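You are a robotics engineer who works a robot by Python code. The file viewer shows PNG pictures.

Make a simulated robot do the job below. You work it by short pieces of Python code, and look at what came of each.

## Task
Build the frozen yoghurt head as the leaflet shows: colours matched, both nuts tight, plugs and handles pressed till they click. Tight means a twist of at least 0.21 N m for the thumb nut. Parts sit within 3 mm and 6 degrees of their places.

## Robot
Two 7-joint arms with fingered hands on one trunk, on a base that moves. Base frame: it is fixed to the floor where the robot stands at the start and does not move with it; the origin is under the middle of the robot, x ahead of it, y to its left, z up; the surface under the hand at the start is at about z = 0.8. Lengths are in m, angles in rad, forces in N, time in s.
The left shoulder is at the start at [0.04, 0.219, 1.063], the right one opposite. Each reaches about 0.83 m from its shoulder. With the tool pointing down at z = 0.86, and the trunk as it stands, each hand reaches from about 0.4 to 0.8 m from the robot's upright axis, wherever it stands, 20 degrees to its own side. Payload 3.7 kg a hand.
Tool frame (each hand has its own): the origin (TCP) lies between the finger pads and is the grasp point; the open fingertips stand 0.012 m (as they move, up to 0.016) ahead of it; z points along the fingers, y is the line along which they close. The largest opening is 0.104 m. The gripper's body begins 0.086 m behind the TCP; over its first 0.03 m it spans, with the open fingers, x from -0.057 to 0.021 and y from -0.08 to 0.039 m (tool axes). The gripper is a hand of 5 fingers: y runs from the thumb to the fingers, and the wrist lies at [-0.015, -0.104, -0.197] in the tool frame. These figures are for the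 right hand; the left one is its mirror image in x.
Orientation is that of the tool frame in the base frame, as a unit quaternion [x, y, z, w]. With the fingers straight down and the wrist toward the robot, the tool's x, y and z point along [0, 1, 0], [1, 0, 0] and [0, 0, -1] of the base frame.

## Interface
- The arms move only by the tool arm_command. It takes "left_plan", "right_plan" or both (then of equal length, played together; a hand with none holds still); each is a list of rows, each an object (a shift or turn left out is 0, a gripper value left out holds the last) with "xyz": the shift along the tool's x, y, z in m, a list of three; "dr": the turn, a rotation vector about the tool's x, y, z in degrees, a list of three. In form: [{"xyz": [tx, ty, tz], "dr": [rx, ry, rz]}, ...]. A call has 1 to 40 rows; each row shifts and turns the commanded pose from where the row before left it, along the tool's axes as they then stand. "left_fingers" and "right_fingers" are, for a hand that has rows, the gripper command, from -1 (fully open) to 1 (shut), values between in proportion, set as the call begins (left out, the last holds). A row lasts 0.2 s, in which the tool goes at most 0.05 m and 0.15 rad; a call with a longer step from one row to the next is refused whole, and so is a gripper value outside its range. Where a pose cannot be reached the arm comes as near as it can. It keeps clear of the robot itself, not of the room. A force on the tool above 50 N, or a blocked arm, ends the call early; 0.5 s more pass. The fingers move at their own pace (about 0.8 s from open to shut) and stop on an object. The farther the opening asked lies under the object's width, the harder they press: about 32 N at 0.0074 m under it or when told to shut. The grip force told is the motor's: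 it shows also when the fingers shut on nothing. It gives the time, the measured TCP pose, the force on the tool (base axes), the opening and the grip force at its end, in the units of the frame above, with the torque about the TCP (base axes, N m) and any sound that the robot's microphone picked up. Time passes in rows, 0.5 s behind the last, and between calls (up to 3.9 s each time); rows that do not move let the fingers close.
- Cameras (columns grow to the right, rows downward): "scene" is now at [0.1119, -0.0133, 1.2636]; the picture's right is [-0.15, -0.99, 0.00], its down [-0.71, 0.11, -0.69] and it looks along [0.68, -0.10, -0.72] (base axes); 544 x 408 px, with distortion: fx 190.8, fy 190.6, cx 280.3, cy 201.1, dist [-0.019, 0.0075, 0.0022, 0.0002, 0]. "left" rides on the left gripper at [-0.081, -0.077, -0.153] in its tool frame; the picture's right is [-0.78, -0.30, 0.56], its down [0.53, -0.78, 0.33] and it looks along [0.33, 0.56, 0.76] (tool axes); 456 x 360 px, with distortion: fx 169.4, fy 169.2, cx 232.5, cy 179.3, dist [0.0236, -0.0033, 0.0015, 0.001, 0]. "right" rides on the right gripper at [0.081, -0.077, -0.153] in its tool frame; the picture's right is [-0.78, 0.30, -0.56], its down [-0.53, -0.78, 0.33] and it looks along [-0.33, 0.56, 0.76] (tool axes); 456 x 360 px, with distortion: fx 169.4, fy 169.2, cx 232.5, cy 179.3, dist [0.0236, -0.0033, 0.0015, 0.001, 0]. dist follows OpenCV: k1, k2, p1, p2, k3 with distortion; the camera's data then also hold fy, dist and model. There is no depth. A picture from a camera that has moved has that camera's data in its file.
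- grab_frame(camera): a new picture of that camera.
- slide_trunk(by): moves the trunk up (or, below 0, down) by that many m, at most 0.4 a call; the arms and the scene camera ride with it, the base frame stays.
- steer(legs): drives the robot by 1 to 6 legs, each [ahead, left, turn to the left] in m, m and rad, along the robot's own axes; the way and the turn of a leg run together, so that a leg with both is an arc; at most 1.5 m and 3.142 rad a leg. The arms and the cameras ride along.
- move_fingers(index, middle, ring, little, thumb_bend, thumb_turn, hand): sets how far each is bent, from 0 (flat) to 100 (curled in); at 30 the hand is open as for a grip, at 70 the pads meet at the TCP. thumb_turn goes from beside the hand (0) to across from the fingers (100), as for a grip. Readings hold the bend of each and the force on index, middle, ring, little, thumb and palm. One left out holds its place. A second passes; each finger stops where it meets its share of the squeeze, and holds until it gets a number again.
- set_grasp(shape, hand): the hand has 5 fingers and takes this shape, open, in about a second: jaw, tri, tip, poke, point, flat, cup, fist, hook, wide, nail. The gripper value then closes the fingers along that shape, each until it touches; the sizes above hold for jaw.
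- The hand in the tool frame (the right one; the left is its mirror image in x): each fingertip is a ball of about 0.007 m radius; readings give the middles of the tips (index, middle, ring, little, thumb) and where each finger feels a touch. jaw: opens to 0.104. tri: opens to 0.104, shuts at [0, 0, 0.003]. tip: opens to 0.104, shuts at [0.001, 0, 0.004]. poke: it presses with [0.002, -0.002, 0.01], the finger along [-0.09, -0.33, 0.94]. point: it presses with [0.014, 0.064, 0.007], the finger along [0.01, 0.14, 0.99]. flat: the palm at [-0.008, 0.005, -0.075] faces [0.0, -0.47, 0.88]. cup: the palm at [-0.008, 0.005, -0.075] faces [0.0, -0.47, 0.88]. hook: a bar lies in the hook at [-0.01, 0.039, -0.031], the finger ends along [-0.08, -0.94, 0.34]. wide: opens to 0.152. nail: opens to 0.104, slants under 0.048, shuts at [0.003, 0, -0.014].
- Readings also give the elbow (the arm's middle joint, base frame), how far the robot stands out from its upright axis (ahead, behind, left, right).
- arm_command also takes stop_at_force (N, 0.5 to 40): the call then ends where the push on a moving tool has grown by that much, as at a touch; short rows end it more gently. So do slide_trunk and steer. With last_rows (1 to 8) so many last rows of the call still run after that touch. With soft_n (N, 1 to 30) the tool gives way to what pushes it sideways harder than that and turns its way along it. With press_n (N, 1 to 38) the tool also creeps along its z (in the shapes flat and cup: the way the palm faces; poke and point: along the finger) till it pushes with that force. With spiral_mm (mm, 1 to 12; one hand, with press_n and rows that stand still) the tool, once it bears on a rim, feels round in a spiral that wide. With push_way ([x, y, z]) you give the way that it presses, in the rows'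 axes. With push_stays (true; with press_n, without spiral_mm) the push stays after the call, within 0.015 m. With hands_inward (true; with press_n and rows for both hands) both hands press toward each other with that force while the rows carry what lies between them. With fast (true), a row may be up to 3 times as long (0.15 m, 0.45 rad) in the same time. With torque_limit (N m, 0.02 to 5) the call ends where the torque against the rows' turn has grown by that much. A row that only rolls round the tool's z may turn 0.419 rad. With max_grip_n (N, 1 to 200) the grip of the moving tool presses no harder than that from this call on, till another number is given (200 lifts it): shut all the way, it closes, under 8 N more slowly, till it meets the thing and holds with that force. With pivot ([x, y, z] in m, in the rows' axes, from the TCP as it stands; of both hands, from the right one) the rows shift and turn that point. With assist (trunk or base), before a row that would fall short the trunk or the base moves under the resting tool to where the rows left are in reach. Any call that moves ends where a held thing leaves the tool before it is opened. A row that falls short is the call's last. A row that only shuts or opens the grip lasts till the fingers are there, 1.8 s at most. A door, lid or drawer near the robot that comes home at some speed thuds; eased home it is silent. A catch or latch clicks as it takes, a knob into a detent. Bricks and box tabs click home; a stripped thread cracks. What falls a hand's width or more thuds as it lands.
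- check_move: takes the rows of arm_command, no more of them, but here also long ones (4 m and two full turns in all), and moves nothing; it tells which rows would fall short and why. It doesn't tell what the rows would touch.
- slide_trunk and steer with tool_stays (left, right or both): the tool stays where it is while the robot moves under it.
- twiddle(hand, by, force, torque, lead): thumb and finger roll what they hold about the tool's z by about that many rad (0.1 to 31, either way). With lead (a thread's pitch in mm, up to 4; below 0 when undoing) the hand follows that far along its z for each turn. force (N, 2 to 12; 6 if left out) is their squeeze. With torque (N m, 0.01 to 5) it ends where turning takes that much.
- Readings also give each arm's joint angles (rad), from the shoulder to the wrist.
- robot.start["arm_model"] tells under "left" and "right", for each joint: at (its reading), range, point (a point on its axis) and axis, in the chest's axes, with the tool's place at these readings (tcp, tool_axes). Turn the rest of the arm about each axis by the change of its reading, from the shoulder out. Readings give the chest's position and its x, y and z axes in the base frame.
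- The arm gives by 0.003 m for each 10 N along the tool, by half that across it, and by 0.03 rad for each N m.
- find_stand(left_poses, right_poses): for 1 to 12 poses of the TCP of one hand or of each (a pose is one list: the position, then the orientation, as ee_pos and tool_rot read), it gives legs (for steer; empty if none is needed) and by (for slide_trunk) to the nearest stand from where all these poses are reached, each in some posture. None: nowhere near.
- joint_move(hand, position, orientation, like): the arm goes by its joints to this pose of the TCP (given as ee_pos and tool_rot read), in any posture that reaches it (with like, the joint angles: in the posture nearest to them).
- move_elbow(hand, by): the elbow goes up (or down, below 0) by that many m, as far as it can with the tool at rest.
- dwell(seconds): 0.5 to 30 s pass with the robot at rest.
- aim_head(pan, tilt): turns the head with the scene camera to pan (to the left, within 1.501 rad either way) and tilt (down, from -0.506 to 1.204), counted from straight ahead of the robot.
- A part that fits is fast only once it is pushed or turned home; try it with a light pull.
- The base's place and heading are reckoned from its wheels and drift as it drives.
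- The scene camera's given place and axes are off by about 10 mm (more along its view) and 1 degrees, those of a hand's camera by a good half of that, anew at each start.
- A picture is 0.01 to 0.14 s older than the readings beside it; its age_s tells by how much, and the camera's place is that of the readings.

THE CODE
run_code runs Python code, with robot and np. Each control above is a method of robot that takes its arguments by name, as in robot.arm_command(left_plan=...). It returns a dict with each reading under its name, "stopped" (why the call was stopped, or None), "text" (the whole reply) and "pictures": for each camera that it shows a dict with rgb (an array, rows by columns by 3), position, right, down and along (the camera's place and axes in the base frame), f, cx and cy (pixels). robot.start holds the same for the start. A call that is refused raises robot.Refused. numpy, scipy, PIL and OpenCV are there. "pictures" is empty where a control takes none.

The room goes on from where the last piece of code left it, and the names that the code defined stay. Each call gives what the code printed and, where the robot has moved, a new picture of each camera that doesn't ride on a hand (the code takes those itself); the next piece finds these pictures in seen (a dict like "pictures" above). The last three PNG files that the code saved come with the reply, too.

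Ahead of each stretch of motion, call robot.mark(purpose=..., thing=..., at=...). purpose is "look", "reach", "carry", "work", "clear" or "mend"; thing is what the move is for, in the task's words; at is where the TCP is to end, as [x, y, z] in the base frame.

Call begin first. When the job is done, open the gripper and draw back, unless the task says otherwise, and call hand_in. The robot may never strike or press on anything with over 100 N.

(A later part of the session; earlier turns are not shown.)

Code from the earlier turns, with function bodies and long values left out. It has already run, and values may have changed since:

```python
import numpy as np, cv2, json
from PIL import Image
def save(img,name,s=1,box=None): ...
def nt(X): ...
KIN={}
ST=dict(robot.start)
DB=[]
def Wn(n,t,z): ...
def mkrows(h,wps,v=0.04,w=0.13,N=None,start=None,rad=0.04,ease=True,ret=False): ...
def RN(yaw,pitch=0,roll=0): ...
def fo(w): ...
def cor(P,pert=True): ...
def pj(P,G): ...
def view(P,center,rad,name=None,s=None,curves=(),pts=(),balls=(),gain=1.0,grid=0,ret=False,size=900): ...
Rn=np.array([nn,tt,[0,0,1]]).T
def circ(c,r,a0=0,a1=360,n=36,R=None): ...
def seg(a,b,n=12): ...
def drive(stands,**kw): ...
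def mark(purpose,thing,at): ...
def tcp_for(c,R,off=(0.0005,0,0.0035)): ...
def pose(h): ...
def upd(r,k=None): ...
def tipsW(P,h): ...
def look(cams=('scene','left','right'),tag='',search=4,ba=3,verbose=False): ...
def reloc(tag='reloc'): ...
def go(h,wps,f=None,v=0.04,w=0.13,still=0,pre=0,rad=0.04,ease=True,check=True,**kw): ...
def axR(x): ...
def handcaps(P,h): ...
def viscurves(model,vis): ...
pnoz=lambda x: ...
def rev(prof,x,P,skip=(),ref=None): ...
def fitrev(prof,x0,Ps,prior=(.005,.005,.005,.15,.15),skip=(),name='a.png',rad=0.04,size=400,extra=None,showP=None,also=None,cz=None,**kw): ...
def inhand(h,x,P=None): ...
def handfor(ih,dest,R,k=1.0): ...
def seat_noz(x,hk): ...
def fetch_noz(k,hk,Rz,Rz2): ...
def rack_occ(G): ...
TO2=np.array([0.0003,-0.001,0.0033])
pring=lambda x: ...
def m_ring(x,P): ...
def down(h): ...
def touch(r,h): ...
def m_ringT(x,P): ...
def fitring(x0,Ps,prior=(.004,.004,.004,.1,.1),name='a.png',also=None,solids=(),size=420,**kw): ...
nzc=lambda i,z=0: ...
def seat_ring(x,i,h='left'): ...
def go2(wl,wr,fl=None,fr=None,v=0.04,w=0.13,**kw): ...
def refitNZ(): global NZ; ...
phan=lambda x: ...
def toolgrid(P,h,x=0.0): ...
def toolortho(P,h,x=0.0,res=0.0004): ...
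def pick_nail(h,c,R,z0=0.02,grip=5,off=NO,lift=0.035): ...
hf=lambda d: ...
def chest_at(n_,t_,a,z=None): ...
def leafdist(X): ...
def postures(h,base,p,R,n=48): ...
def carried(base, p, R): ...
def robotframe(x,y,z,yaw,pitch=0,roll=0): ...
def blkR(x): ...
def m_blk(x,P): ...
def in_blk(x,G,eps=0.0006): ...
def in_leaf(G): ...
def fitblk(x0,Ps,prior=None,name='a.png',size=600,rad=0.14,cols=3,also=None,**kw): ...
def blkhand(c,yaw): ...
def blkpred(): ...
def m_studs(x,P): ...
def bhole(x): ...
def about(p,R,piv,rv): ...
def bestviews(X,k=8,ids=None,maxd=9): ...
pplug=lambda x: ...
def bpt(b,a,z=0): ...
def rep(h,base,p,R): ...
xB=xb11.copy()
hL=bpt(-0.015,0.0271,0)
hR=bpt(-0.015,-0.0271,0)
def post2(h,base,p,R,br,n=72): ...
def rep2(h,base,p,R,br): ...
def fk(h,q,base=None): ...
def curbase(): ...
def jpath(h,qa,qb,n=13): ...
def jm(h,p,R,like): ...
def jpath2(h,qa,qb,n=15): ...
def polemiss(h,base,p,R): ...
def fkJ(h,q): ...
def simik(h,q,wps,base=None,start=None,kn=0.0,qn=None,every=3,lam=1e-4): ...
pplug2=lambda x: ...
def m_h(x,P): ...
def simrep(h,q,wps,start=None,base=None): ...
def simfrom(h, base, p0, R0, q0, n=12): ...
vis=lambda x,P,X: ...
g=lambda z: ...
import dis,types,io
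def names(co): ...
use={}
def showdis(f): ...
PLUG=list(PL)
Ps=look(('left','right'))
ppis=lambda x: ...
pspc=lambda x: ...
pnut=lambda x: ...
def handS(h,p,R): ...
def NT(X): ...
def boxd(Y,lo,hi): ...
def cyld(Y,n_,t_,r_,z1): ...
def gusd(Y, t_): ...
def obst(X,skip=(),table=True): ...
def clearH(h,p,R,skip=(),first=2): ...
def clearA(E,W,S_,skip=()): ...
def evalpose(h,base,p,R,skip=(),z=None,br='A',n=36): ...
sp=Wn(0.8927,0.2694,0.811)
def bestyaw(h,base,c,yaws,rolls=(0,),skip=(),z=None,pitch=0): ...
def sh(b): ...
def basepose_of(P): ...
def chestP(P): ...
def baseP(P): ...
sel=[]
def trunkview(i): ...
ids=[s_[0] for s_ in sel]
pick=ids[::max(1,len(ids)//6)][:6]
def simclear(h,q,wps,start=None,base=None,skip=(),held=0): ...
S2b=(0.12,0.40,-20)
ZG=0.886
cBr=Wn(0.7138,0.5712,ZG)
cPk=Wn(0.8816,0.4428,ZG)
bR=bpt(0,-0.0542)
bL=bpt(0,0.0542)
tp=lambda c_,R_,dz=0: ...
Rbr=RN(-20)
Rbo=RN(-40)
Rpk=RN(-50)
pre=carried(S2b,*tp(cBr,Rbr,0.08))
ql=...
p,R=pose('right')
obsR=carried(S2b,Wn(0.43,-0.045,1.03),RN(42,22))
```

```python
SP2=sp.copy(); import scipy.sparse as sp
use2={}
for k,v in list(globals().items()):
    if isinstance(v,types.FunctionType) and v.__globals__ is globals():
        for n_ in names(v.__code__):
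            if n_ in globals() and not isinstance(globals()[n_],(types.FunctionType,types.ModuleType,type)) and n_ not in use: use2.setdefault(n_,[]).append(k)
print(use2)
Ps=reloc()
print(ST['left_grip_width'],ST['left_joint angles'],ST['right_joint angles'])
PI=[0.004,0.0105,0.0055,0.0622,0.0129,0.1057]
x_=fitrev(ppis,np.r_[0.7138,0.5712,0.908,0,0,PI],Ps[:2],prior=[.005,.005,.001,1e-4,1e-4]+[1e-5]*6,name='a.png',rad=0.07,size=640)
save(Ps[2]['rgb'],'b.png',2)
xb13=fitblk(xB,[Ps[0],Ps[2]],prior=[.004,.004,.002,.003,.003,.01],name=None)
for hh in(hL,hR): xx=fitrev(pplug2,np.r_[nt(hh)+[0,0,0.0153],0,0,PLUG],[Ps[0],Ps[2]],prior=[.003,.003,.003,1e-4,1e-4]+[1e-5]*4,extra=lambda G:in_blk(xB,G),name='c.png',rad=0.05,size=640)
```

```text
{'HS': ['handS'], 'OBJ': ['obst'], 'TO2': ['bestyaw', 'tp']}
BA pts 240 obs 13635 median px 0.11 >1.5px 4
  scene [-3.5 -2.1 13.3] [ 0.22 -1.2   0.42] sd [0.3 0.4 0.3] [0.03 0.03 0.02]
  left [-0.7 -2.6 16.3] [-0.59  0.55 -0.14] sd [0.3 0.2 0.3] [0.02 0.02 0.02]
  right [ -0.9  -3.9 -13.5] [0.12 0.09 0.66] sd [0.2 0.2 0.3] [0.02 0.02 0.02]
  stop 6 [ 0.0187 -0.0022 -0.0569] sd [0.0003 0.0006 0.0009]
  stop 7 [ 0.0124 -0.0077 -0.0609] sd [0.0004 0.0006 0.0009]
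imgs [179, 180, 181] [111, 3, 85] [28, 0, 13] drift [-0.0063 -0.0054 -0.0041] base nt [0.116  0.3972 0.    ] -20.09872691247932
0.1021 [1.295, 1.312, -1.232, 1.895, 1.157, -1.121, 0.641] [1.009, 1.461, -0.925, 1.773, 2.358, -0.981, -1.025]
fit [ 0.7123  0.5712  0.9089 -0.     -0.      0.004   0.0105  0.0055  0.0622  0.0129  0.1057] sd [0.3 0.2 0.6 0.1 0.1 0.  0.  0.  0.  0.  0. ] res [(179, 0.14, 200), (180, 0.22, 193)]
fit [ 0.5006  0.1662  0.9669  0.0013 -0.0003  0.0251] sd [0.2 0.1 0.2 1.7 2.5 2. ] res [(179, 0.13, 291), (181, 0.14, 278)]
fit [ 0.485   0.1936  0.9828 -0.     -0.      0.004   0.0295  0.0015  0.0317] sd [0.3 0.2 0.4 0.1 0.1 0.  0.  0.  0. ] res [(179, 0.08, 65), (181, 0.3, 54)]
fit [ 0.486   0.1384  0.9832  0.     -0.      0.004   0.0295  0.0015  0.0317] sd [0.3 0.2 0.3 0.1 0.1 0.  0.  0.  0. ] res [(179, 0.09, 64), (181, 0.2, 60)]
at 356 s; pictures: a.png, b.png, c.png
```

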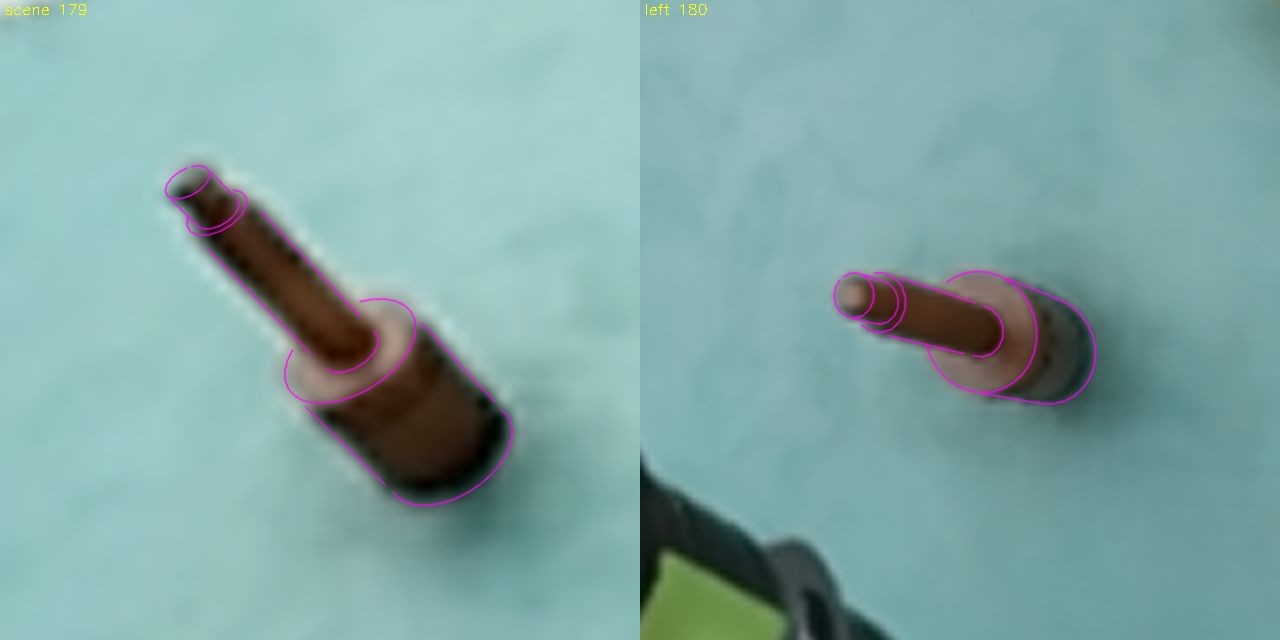

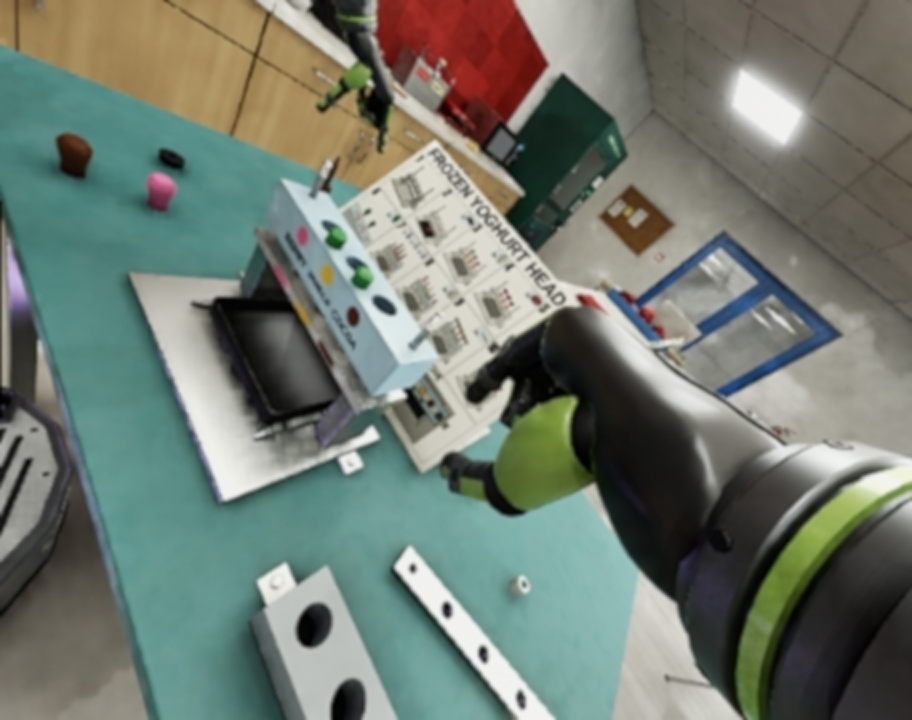

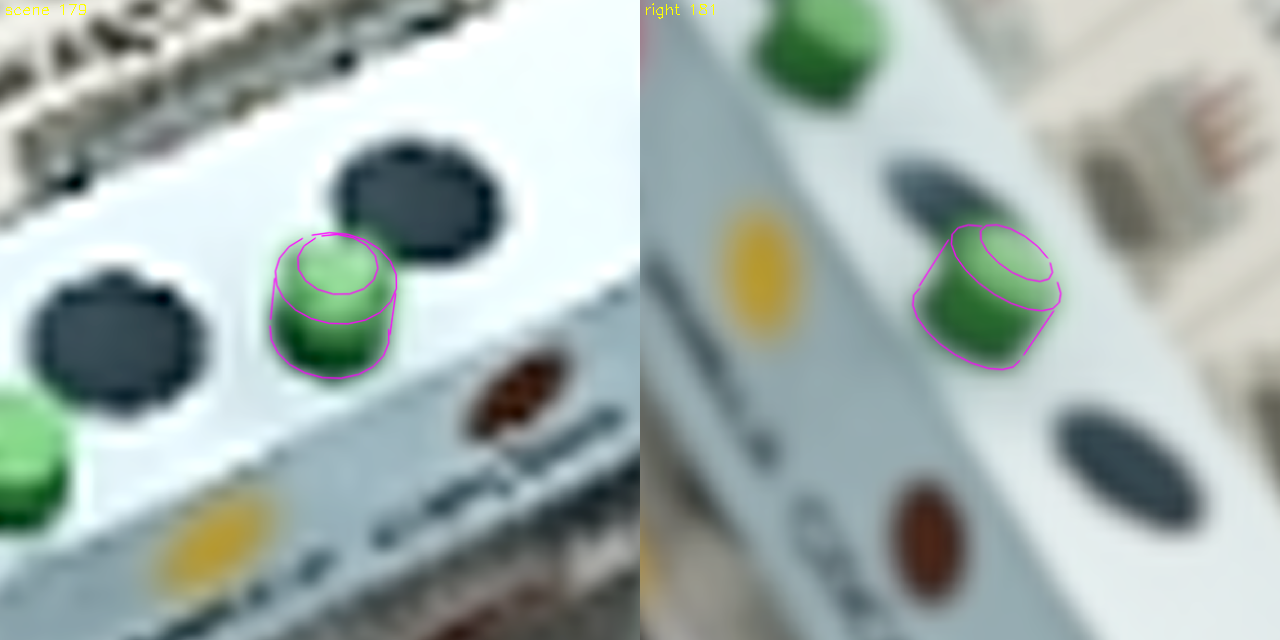

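```python
TOL=np.array([-0.0003,-0.0005,0.0033])
tpl=lambda c_,R_,dz=0:(tcp_for(c_+[0,0,dz],R_,TOL),R_)
def pisfit(x0,Ps,tilt=1e-4,zs=.001,name='a.png',balls=None,also=None,extra=None,size=640,rad=0.07):
    return fitrev(ppis,np.r_[x0[:5],PI],Ps,prior=[.004,.004,zs,tilt,tilt]+[1e-5]*6,name=name,rad=rad,size=size,also=also,extra=extra)
cBr=Wn(x_[0],x_[1],ZG)
r=go('left',[tpl(cBr,Rbr,0.04)+(0.005,),tpl(cBr,Rbr)],f=fo(0.026),v=0.02,pre=1)
Ps=look(('scene','left')); x_=pisfit(x_,Ps,also=lambda P:[circ(X,0.007,R=np.c_[cor(P)['right'],cor(P)['down'],cor(P)['along']]) for X in tipsW(P,'left')[[0,4]]])
T_=tipsW(Ps[1],'left'); print('mid',nt((T_[0]+T_[4])/2),r['left_fingertips'])
```

```text
t=359.0 stopped: None | 
  left nt [0.7134 0.5715 0.8898] F [-0.2, 0.0, -1.1] M [-0.04, -0.02, -0.01] w 0.0276 gf 0.1 ff [0.1, 0.1, 0.0, 0.1, 0.1, 0.0]
   err mm [1.1 0.2 0.9] deg [-0.1 -0.2  0. ] q [ 1.13  1.3  -1.3   1.86  1.01 -0.93  0.71]
imgs [('scene', 182, 131), ('left', 183, 2)] [('l', [0.714, 0.5711, 0.8894])]
fit [ 0.713   0.5709  0.9085  0.     -0.      0.004   0.0105  0.0055  0.0622  0.0129  0.1057] sd [0.3 0.2 0.5 0.1 0.1 0.  0.  0.  0.  0.  0. ] res [(182, 0.14, 190), (183, 0.27, 189)]
mid [0.7133 0.5706 0.8855] [[-0.0009, 0.019, 0.0042], [0.0092, -0.0037, -0.0461], [0.0246, -0.0074, -0.0543], [0.0362, -0.008, -0.062], [-0.0001, -0.0213, 0.0031]]
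at 359 s; pictures: scene, a.png
```

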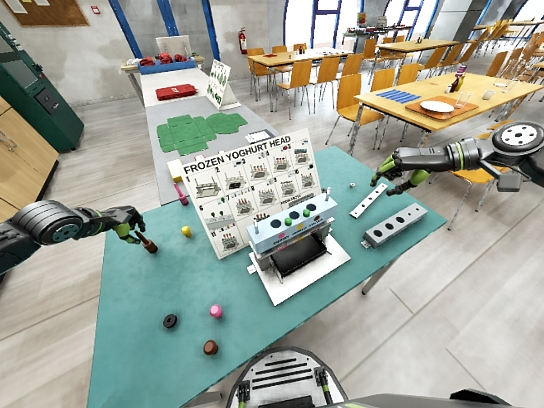

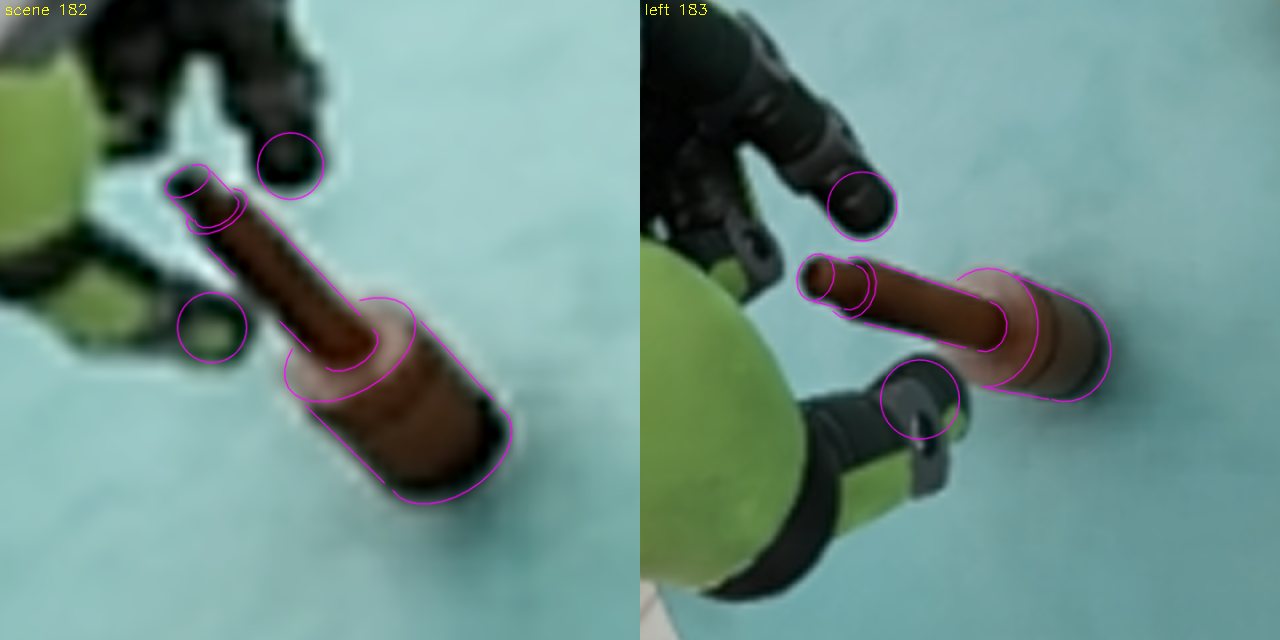

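```python
r=go('left',[],f=1,still=6,max_grip_n=12); print(r['left_fingertips'],touch(r,'left'))
Ps=look(('scene','left')); x_=pisfit(x_,Ps,tilt=0.1,name=None)
assert r['left_grip_width']>0.005
mark('carry','brown piston',tpl(bR,Rbo,0.035)[0])
r=go('left',[tpl(cBr,Rbr,0.05)],v=0.02); print(r['left_fingertips'],touch(r,'left'))
Ps=look(('scene','left')); x_=pisfit(x_+np.r_[0,0,0.05,np.zeros(8)],Ps,tilt=0.1,zs=0.003); ih=inhand('left',x_); print(ih)
```

```text
t=361.3 stopped: None | 
  left nt [0.7139 0.5712 0.89  ] F [0.0, -0.1, 0.3] M [0.01, 0.01, -0.02] w 0.0079 gf 5.7 ff [4.7, 0.0, 0.0, 0.0, 4.5, 0.0]
[[-0.0016, 0.0092, 0.0048], [0.009, -0.0027, -0.057], [0.0246, -0.0058, -0.0642], [0.0376, -0.0066, -0.069], [-0.0004, -0.0112, 0.0028]] ['left_touch: [[0.0002, 0.0056, 0.0038], -, -, -, [0.0012, -0.0065, 0.0026]]']
imgs [('scene', 184, 131), ('left', 185, 2)] [('l', [0.7141, 0.5708, 0.8898])]
fit [ 0.7125  0.5724  0.9088 -0.003   0.0081  0.004   0.0105  0.0055  0.0622  0.0129  0.1057] sd [0.5 0.3 0.6 3.2 4.8 0.  0.  0.  0.  0.  0. ] res [(184, 0.16, 175), (185, 0.25, 155)]
t=362.4 stopped: None | 
  left nt [0.7127 0.5717 0.9398] F [0.3, 0.5, 0.4] M [0.02, 0.02, 0.0] w 0.0079 gf 5.7 ff [4.5, 0.0, 0.0, 0.0, 4.5, 0.0]
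   err mm [-0.3  0.7  0.9] deg [-0.1 -0.2  0. ] q [ 1.21  1.32 -1.23  1.9   1.1  -1.05  0.66]
[[-0.0016, 0.0092, 0.0048], [0.0094, -0.0019, -0.0582], [0.0253, -0.0051, -0.0651], [0.037, -0.0063, -0.0698], [-0.0004, -0.0112, 0.0028]] ['left_touch: [[0.0009, 0.0049, 0.0045], -, -, -, [0.0023, -0.007, 0.0026]]']
imgs [('scene', 186, 131), ('left', 187, 3)] [('l', [0.7128, 0.5716, 0.9399])]
fit [0.7127 0.5739 0.9566 0.012  0.0182 0.004  0.0105 0.0055 0.0622 0.0129 0.1057] sd [0.6 0.4 0.7 3.7 6.1 0.  0.  0.  0.  0.  0. ] res [(186, 0.12, 169), (187, 0.32, 149)]
(array([ 0.0021, -0.0008, -0.0167]), array([-0.0046,  0.0224, -0.9997]))
at 362 s; pictures: scene, a.png
```

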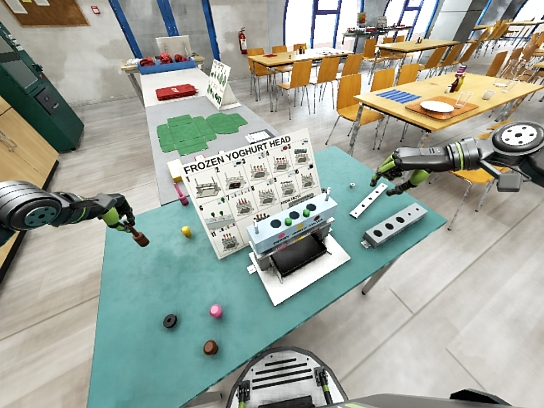

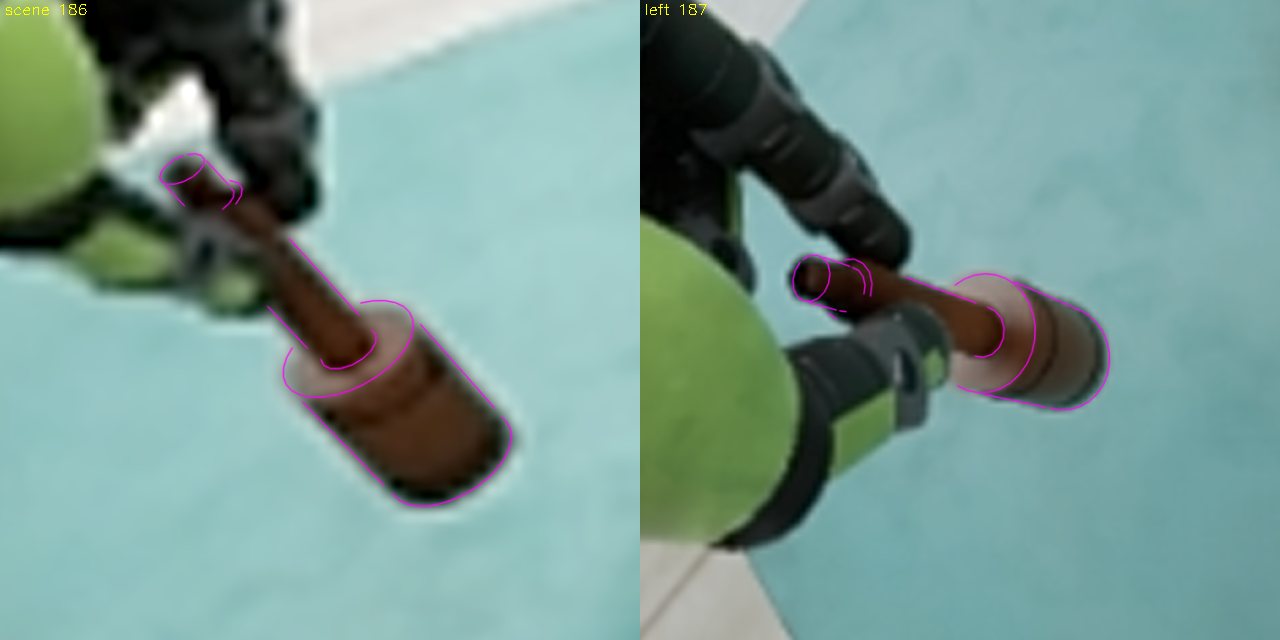

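```python
PLEN=0.1057
def hov(ih,dest_bottom,R_,k=1.0): return handfor(ih,np.array(dest_bottom)+[0,0,PLEN],R_,k)
r=go('left',[(Wn(0.70,0.565,0.99),Rbr,0.04),(Wn(0.56,0.47,1.11),RN(-25),0.08),(Wn(0.47,0.27,1.14),RN(-35),0.06),hov(ih,bR+[0,0,0.07],Rbo)+(0.03,),hov(ih,bR+[0,0,0.012],Rbo)],v=0.035); print(r['left_fingertips'],touch(r,'left'))
def pismeasure(h,ih,bore,name='a.png',cams=('scene','left','right')):
    Ps=look(cams); p,R=pose(h); a_=Rn.T@R@ih[1]
    x=pisfit(np.r_[nt(p+R@ih[0]),-a_[1],a_[0]],Ps,tilt=0.05,zs=0.003,name=name,also=lambda P:[circ(bore,0.013)],extra=lambda G:in_blk(xB,G))
    xb_=fitblk(xB,Ps,prior=[.002,.002,.001,.002,.002,.004],name=None); bo=bore+Wn(*xb_[:3])-Wn(*xB[:3])
    bot=Wn(*x[:3])-axR(x)[:,2]*PLEN; print('bottom - bore mm',np.round((nt(bot)-nt(bo))*1000,1),'tilt',x[3:5]); return x,bo,inhand(h,x)
x_,bo,ih=pismeasure('left',ih,bR); print(ih)
```

```text
t=366.9 stopped: stopped in row 21 (left hand): the held thing left the tool; the commanded pose is now the measured one | heard: thud, thud
  left nt [0.5001 0.112  1.1083] F [-0.6, -0.4, 0.1] M [0.03, -0.03, 0.0] w 0.0003 gf 7.7 ff [0.1, 0.0, 0.0, 0.0, 0.0, 0.1]
   err mm [-0.7  2.  40.4] deg [ 0.2  0.2 -0. ] q [ 1.8   0.01 -1.36  1.57  1.18 -1.54  1.2 ]
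[[-0.0015, 0.0044, 0.0046], [0.008, -0.0029, -0.047], [0.0256, -0.0066, -0.0562], [0.0359, -0.009, -0.0621], [-0.0002, -0.0074, 0.0024]] []
imgs [('scene', 188, 124), ('left', 189, 74), ('right', 190, 91)] [('l', [0.4992, 0.1122, 1.1072]), ('r', [0.4268, -0.047, 1.028])]
fit [0.4992 0.1147 1.1249 0.0113 0.0115 0.004  0.0105 0.0055 0.0622 0.0129 0.1057] sd [0.4 0.2 0.2 3.6 5.7 0.  0.  0.  0.  0.  0. ] res [(188, 0.34, 120), (189, 0.61, 88), (190, 0.52, 130)]
fit [ 0.4996  0.1667  0.9672  0.0003 -0.0001  0.0231] sd [0.1 0.1 0.1 1.3 1.7 1.1] res [(188, 0.12, 290), (189, 0.24, 262), (190, 0.2, 280)]
bottom - bore mm [-2.8  3.3 52. ] tilt [0.0113 0.0115]
(array([ 0.0018, -0.0013, -0.0178]), array([-0.0059,  0.0314, -0.9995]))
at 368 s; pictures: scene, a.png
```

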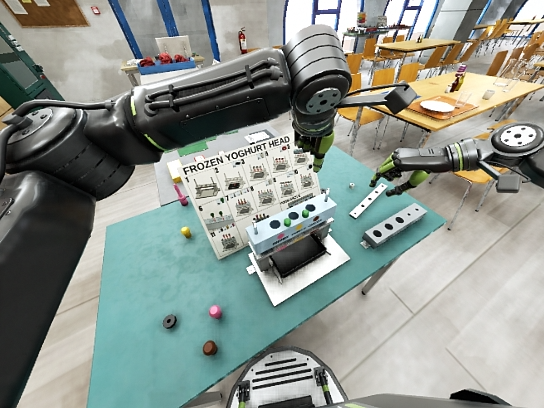

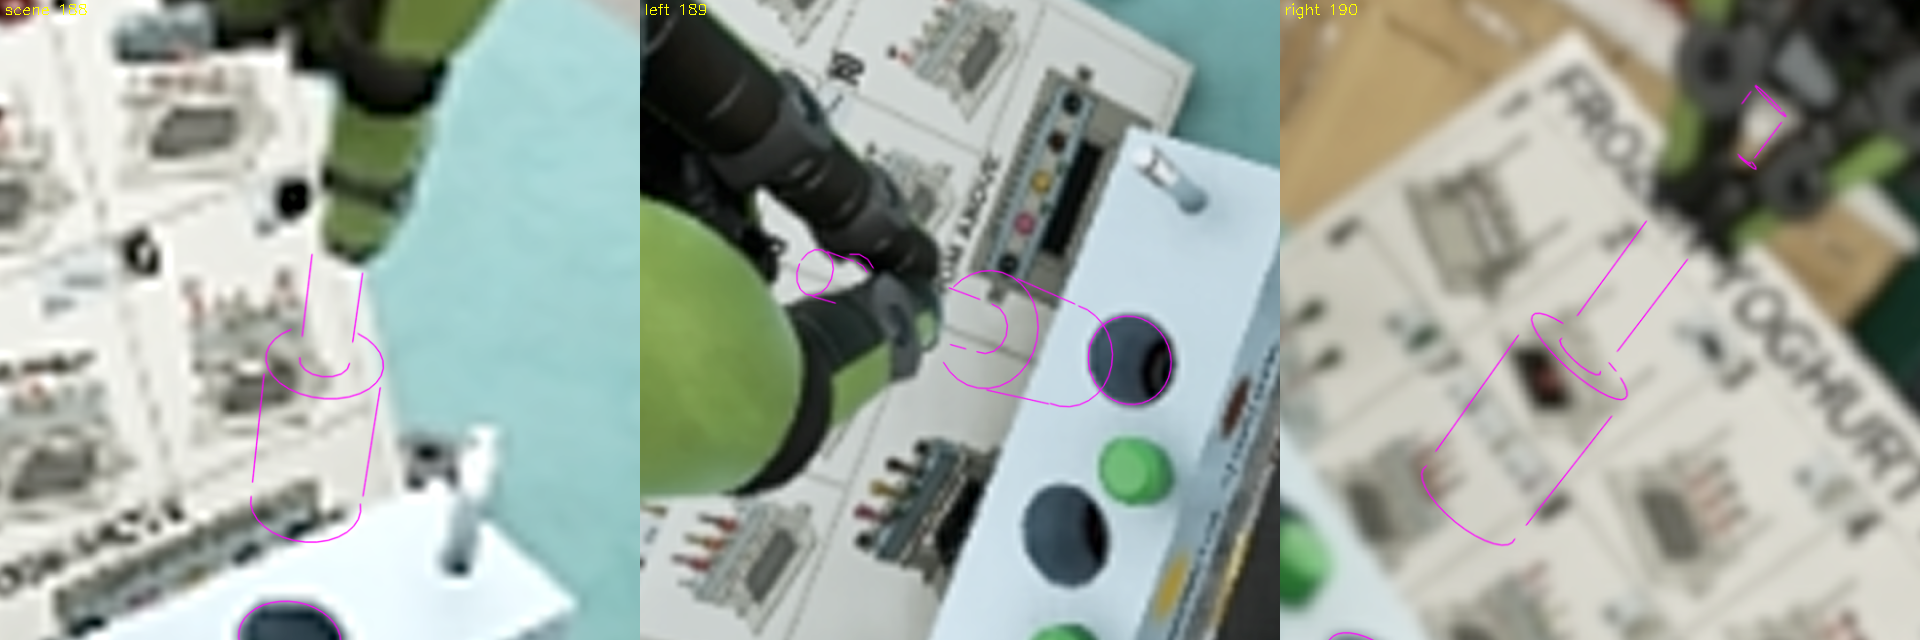

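```python
save(DB[188]['rgb'],'a.png',3); save(DB[189]['rgb'],'b.png',3); save(DB[190]['rgb'],'c.png',3)
```

```text
at 368 s; pictures: a.png, b.png, c.png
```

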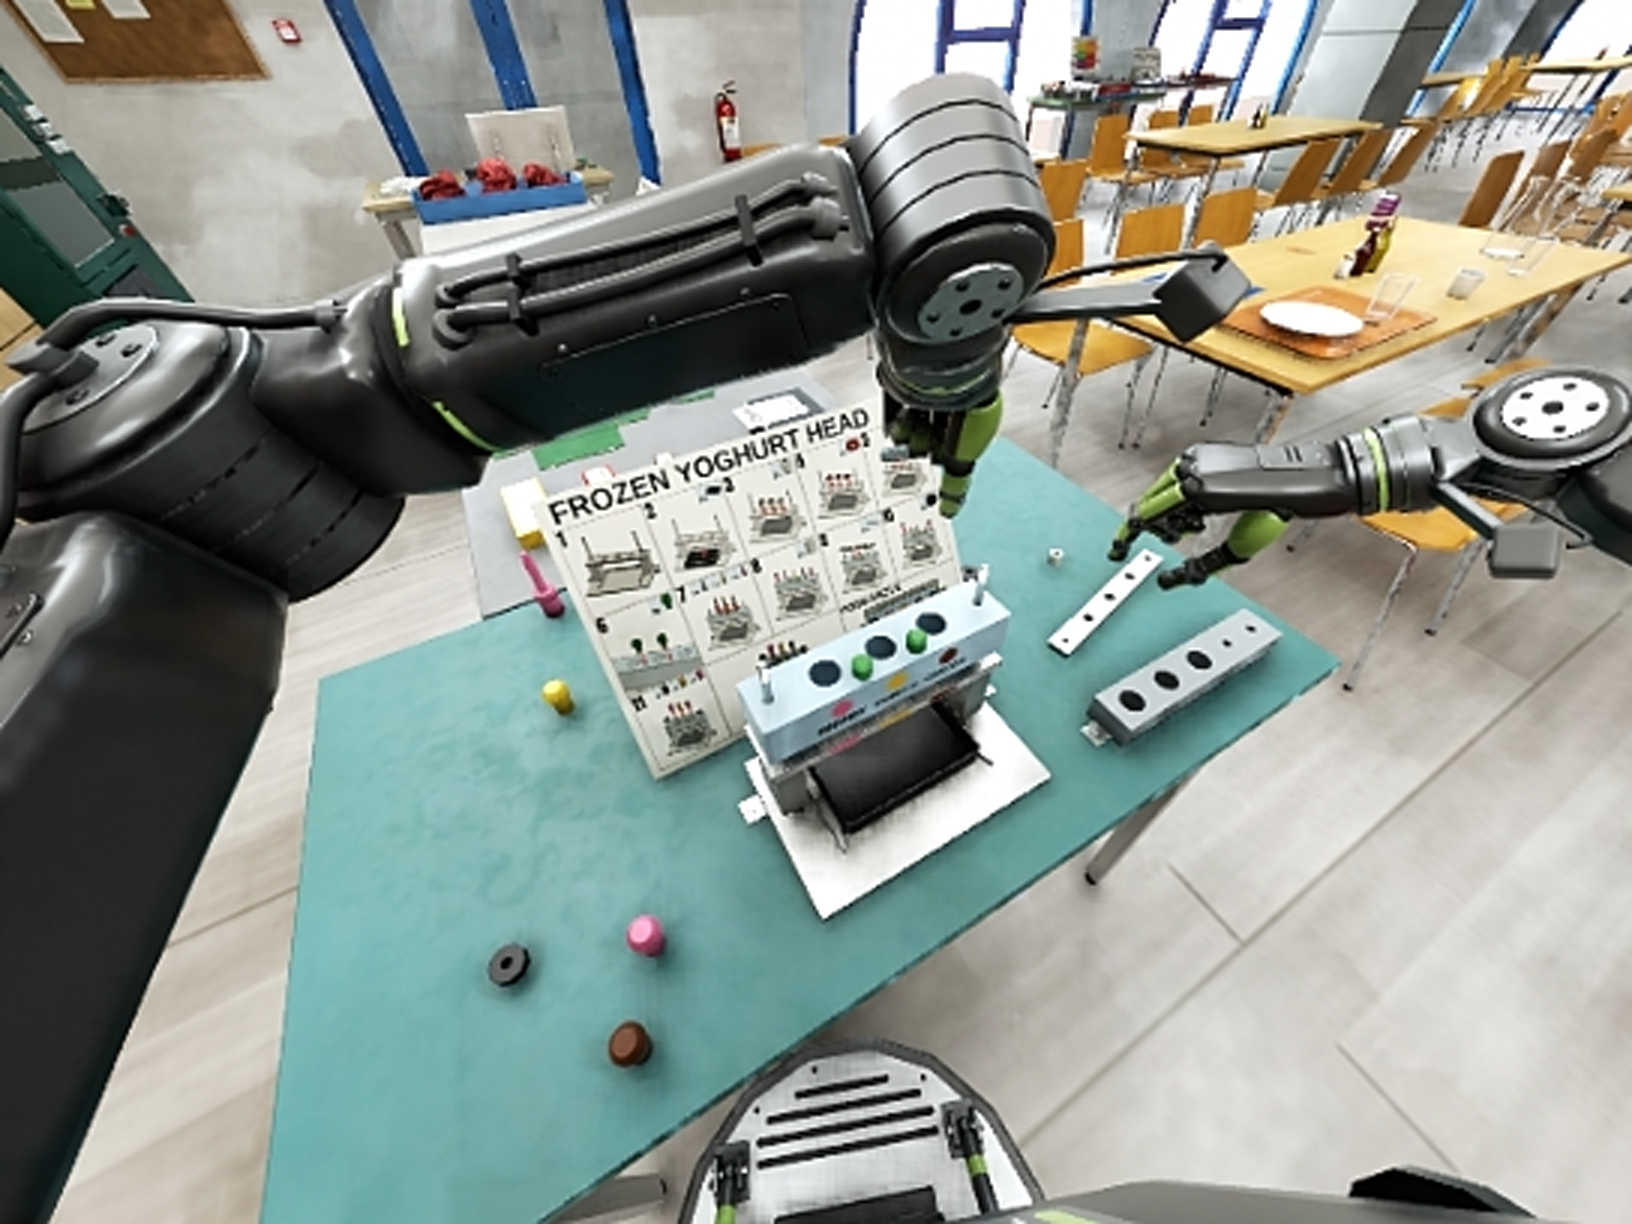

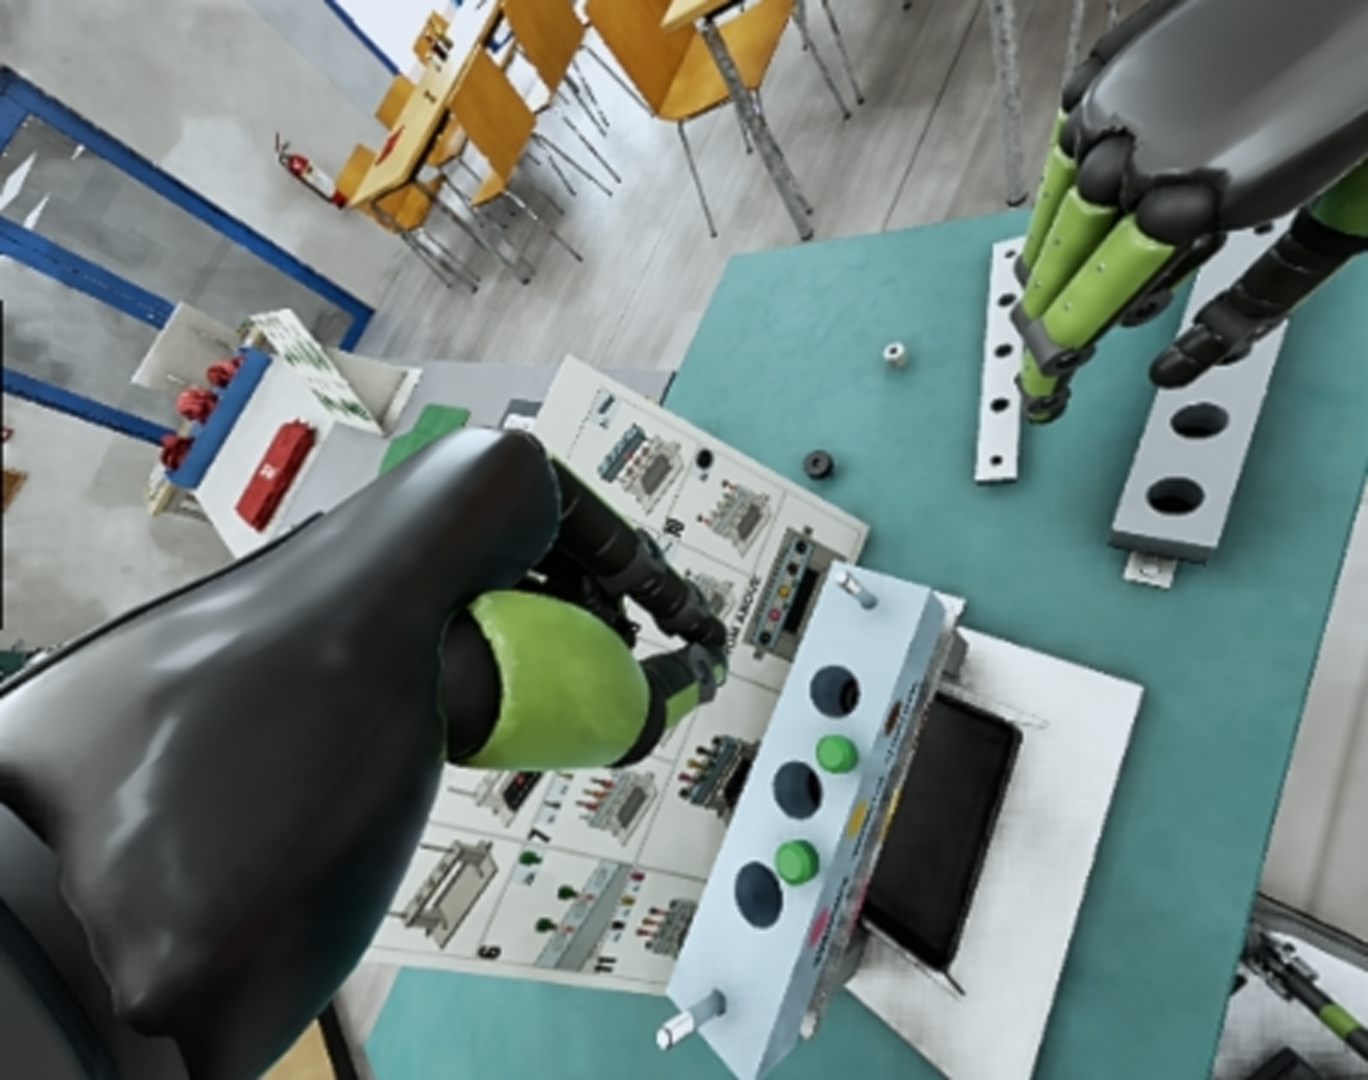

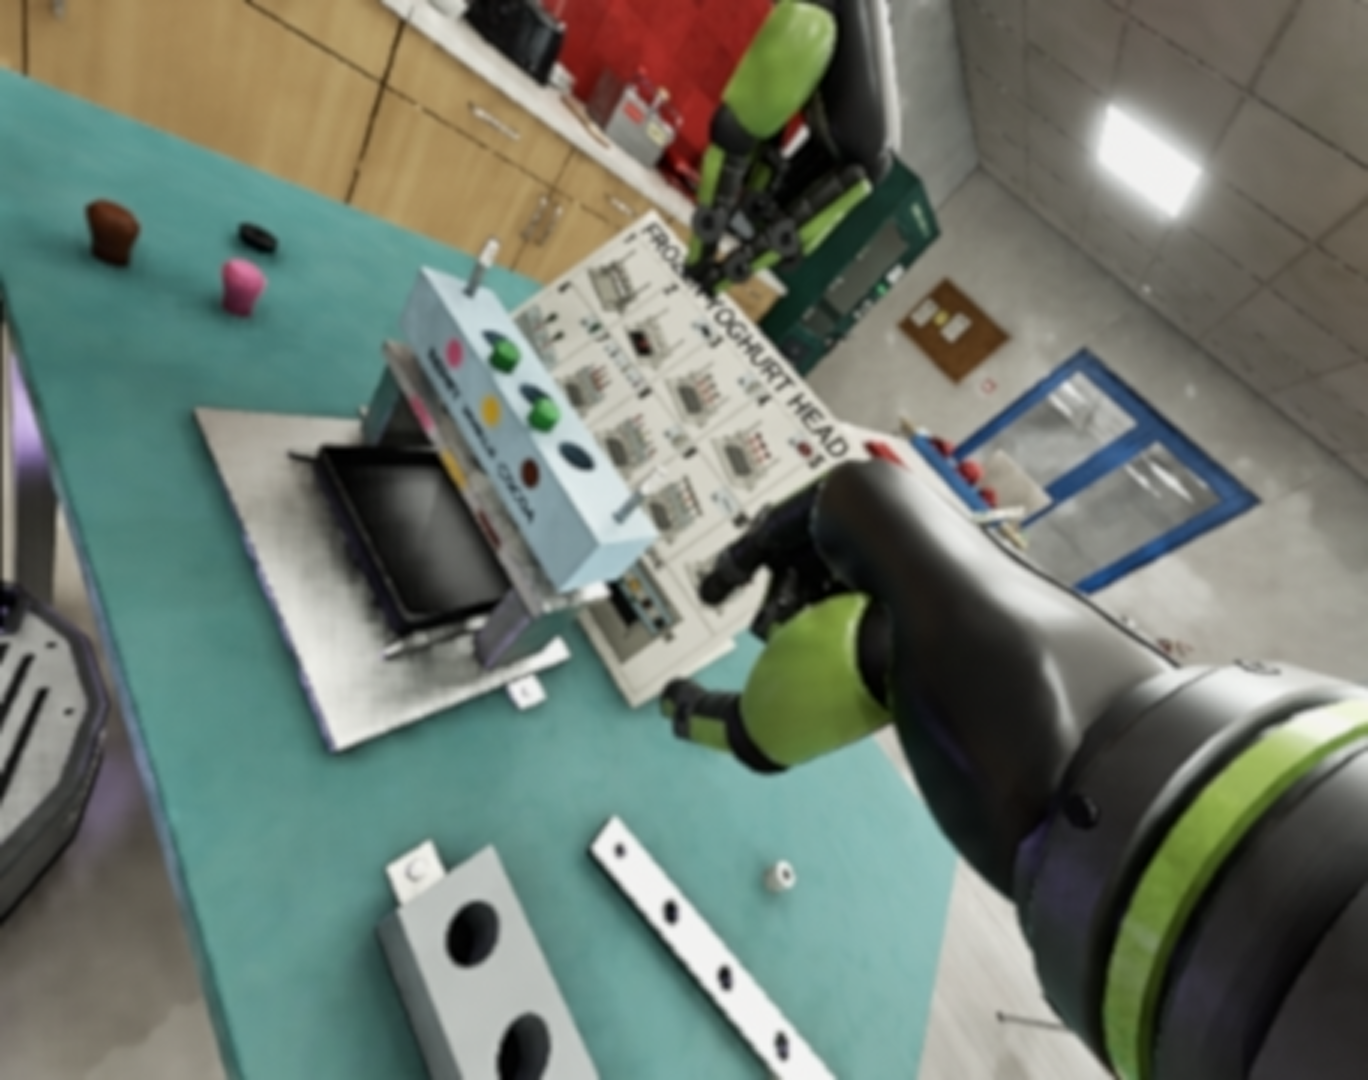

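```python
Ps=look()
def diffim(A,B,s=3):
    a_=A['rgb'].astype(float); b_=B['rgb'].astype(float); b_*=np.median(a_)/np.median(b_); d_=np.abs(cv2.GaussianBlur(a_-b_,(0,0),0.7)).max(2); return cv2.resize(np.clip(d_*4,0,255).astype(np.uint8),None,fx=s,fy=s,interpolation=cv2.INTER_NEAREST)
Image.fromarray(diffim(DB[186],Ps[0])).save('a.png'); Image.fromarray(diffim(DB[181],Ps[2])).save('b.png')
Xb=Wn(0.55,0.15,0.815)
Image.fromarray(np.hstack([cv2.resize(view(P,Xb,70,ret=True,gain=1.8),(640,640)) for P in Ps])).save('c.png')
```

```text
imgs [('scene', 191, 124), ('left', 192, 73), ('right', 193, 90)] [('l', [0.4989, 0.1123, 1.1069]), ('r', [0.4263, -0.0469, 1.0281])]
at 368 s; pictures: a.png, b.png, c.png
```

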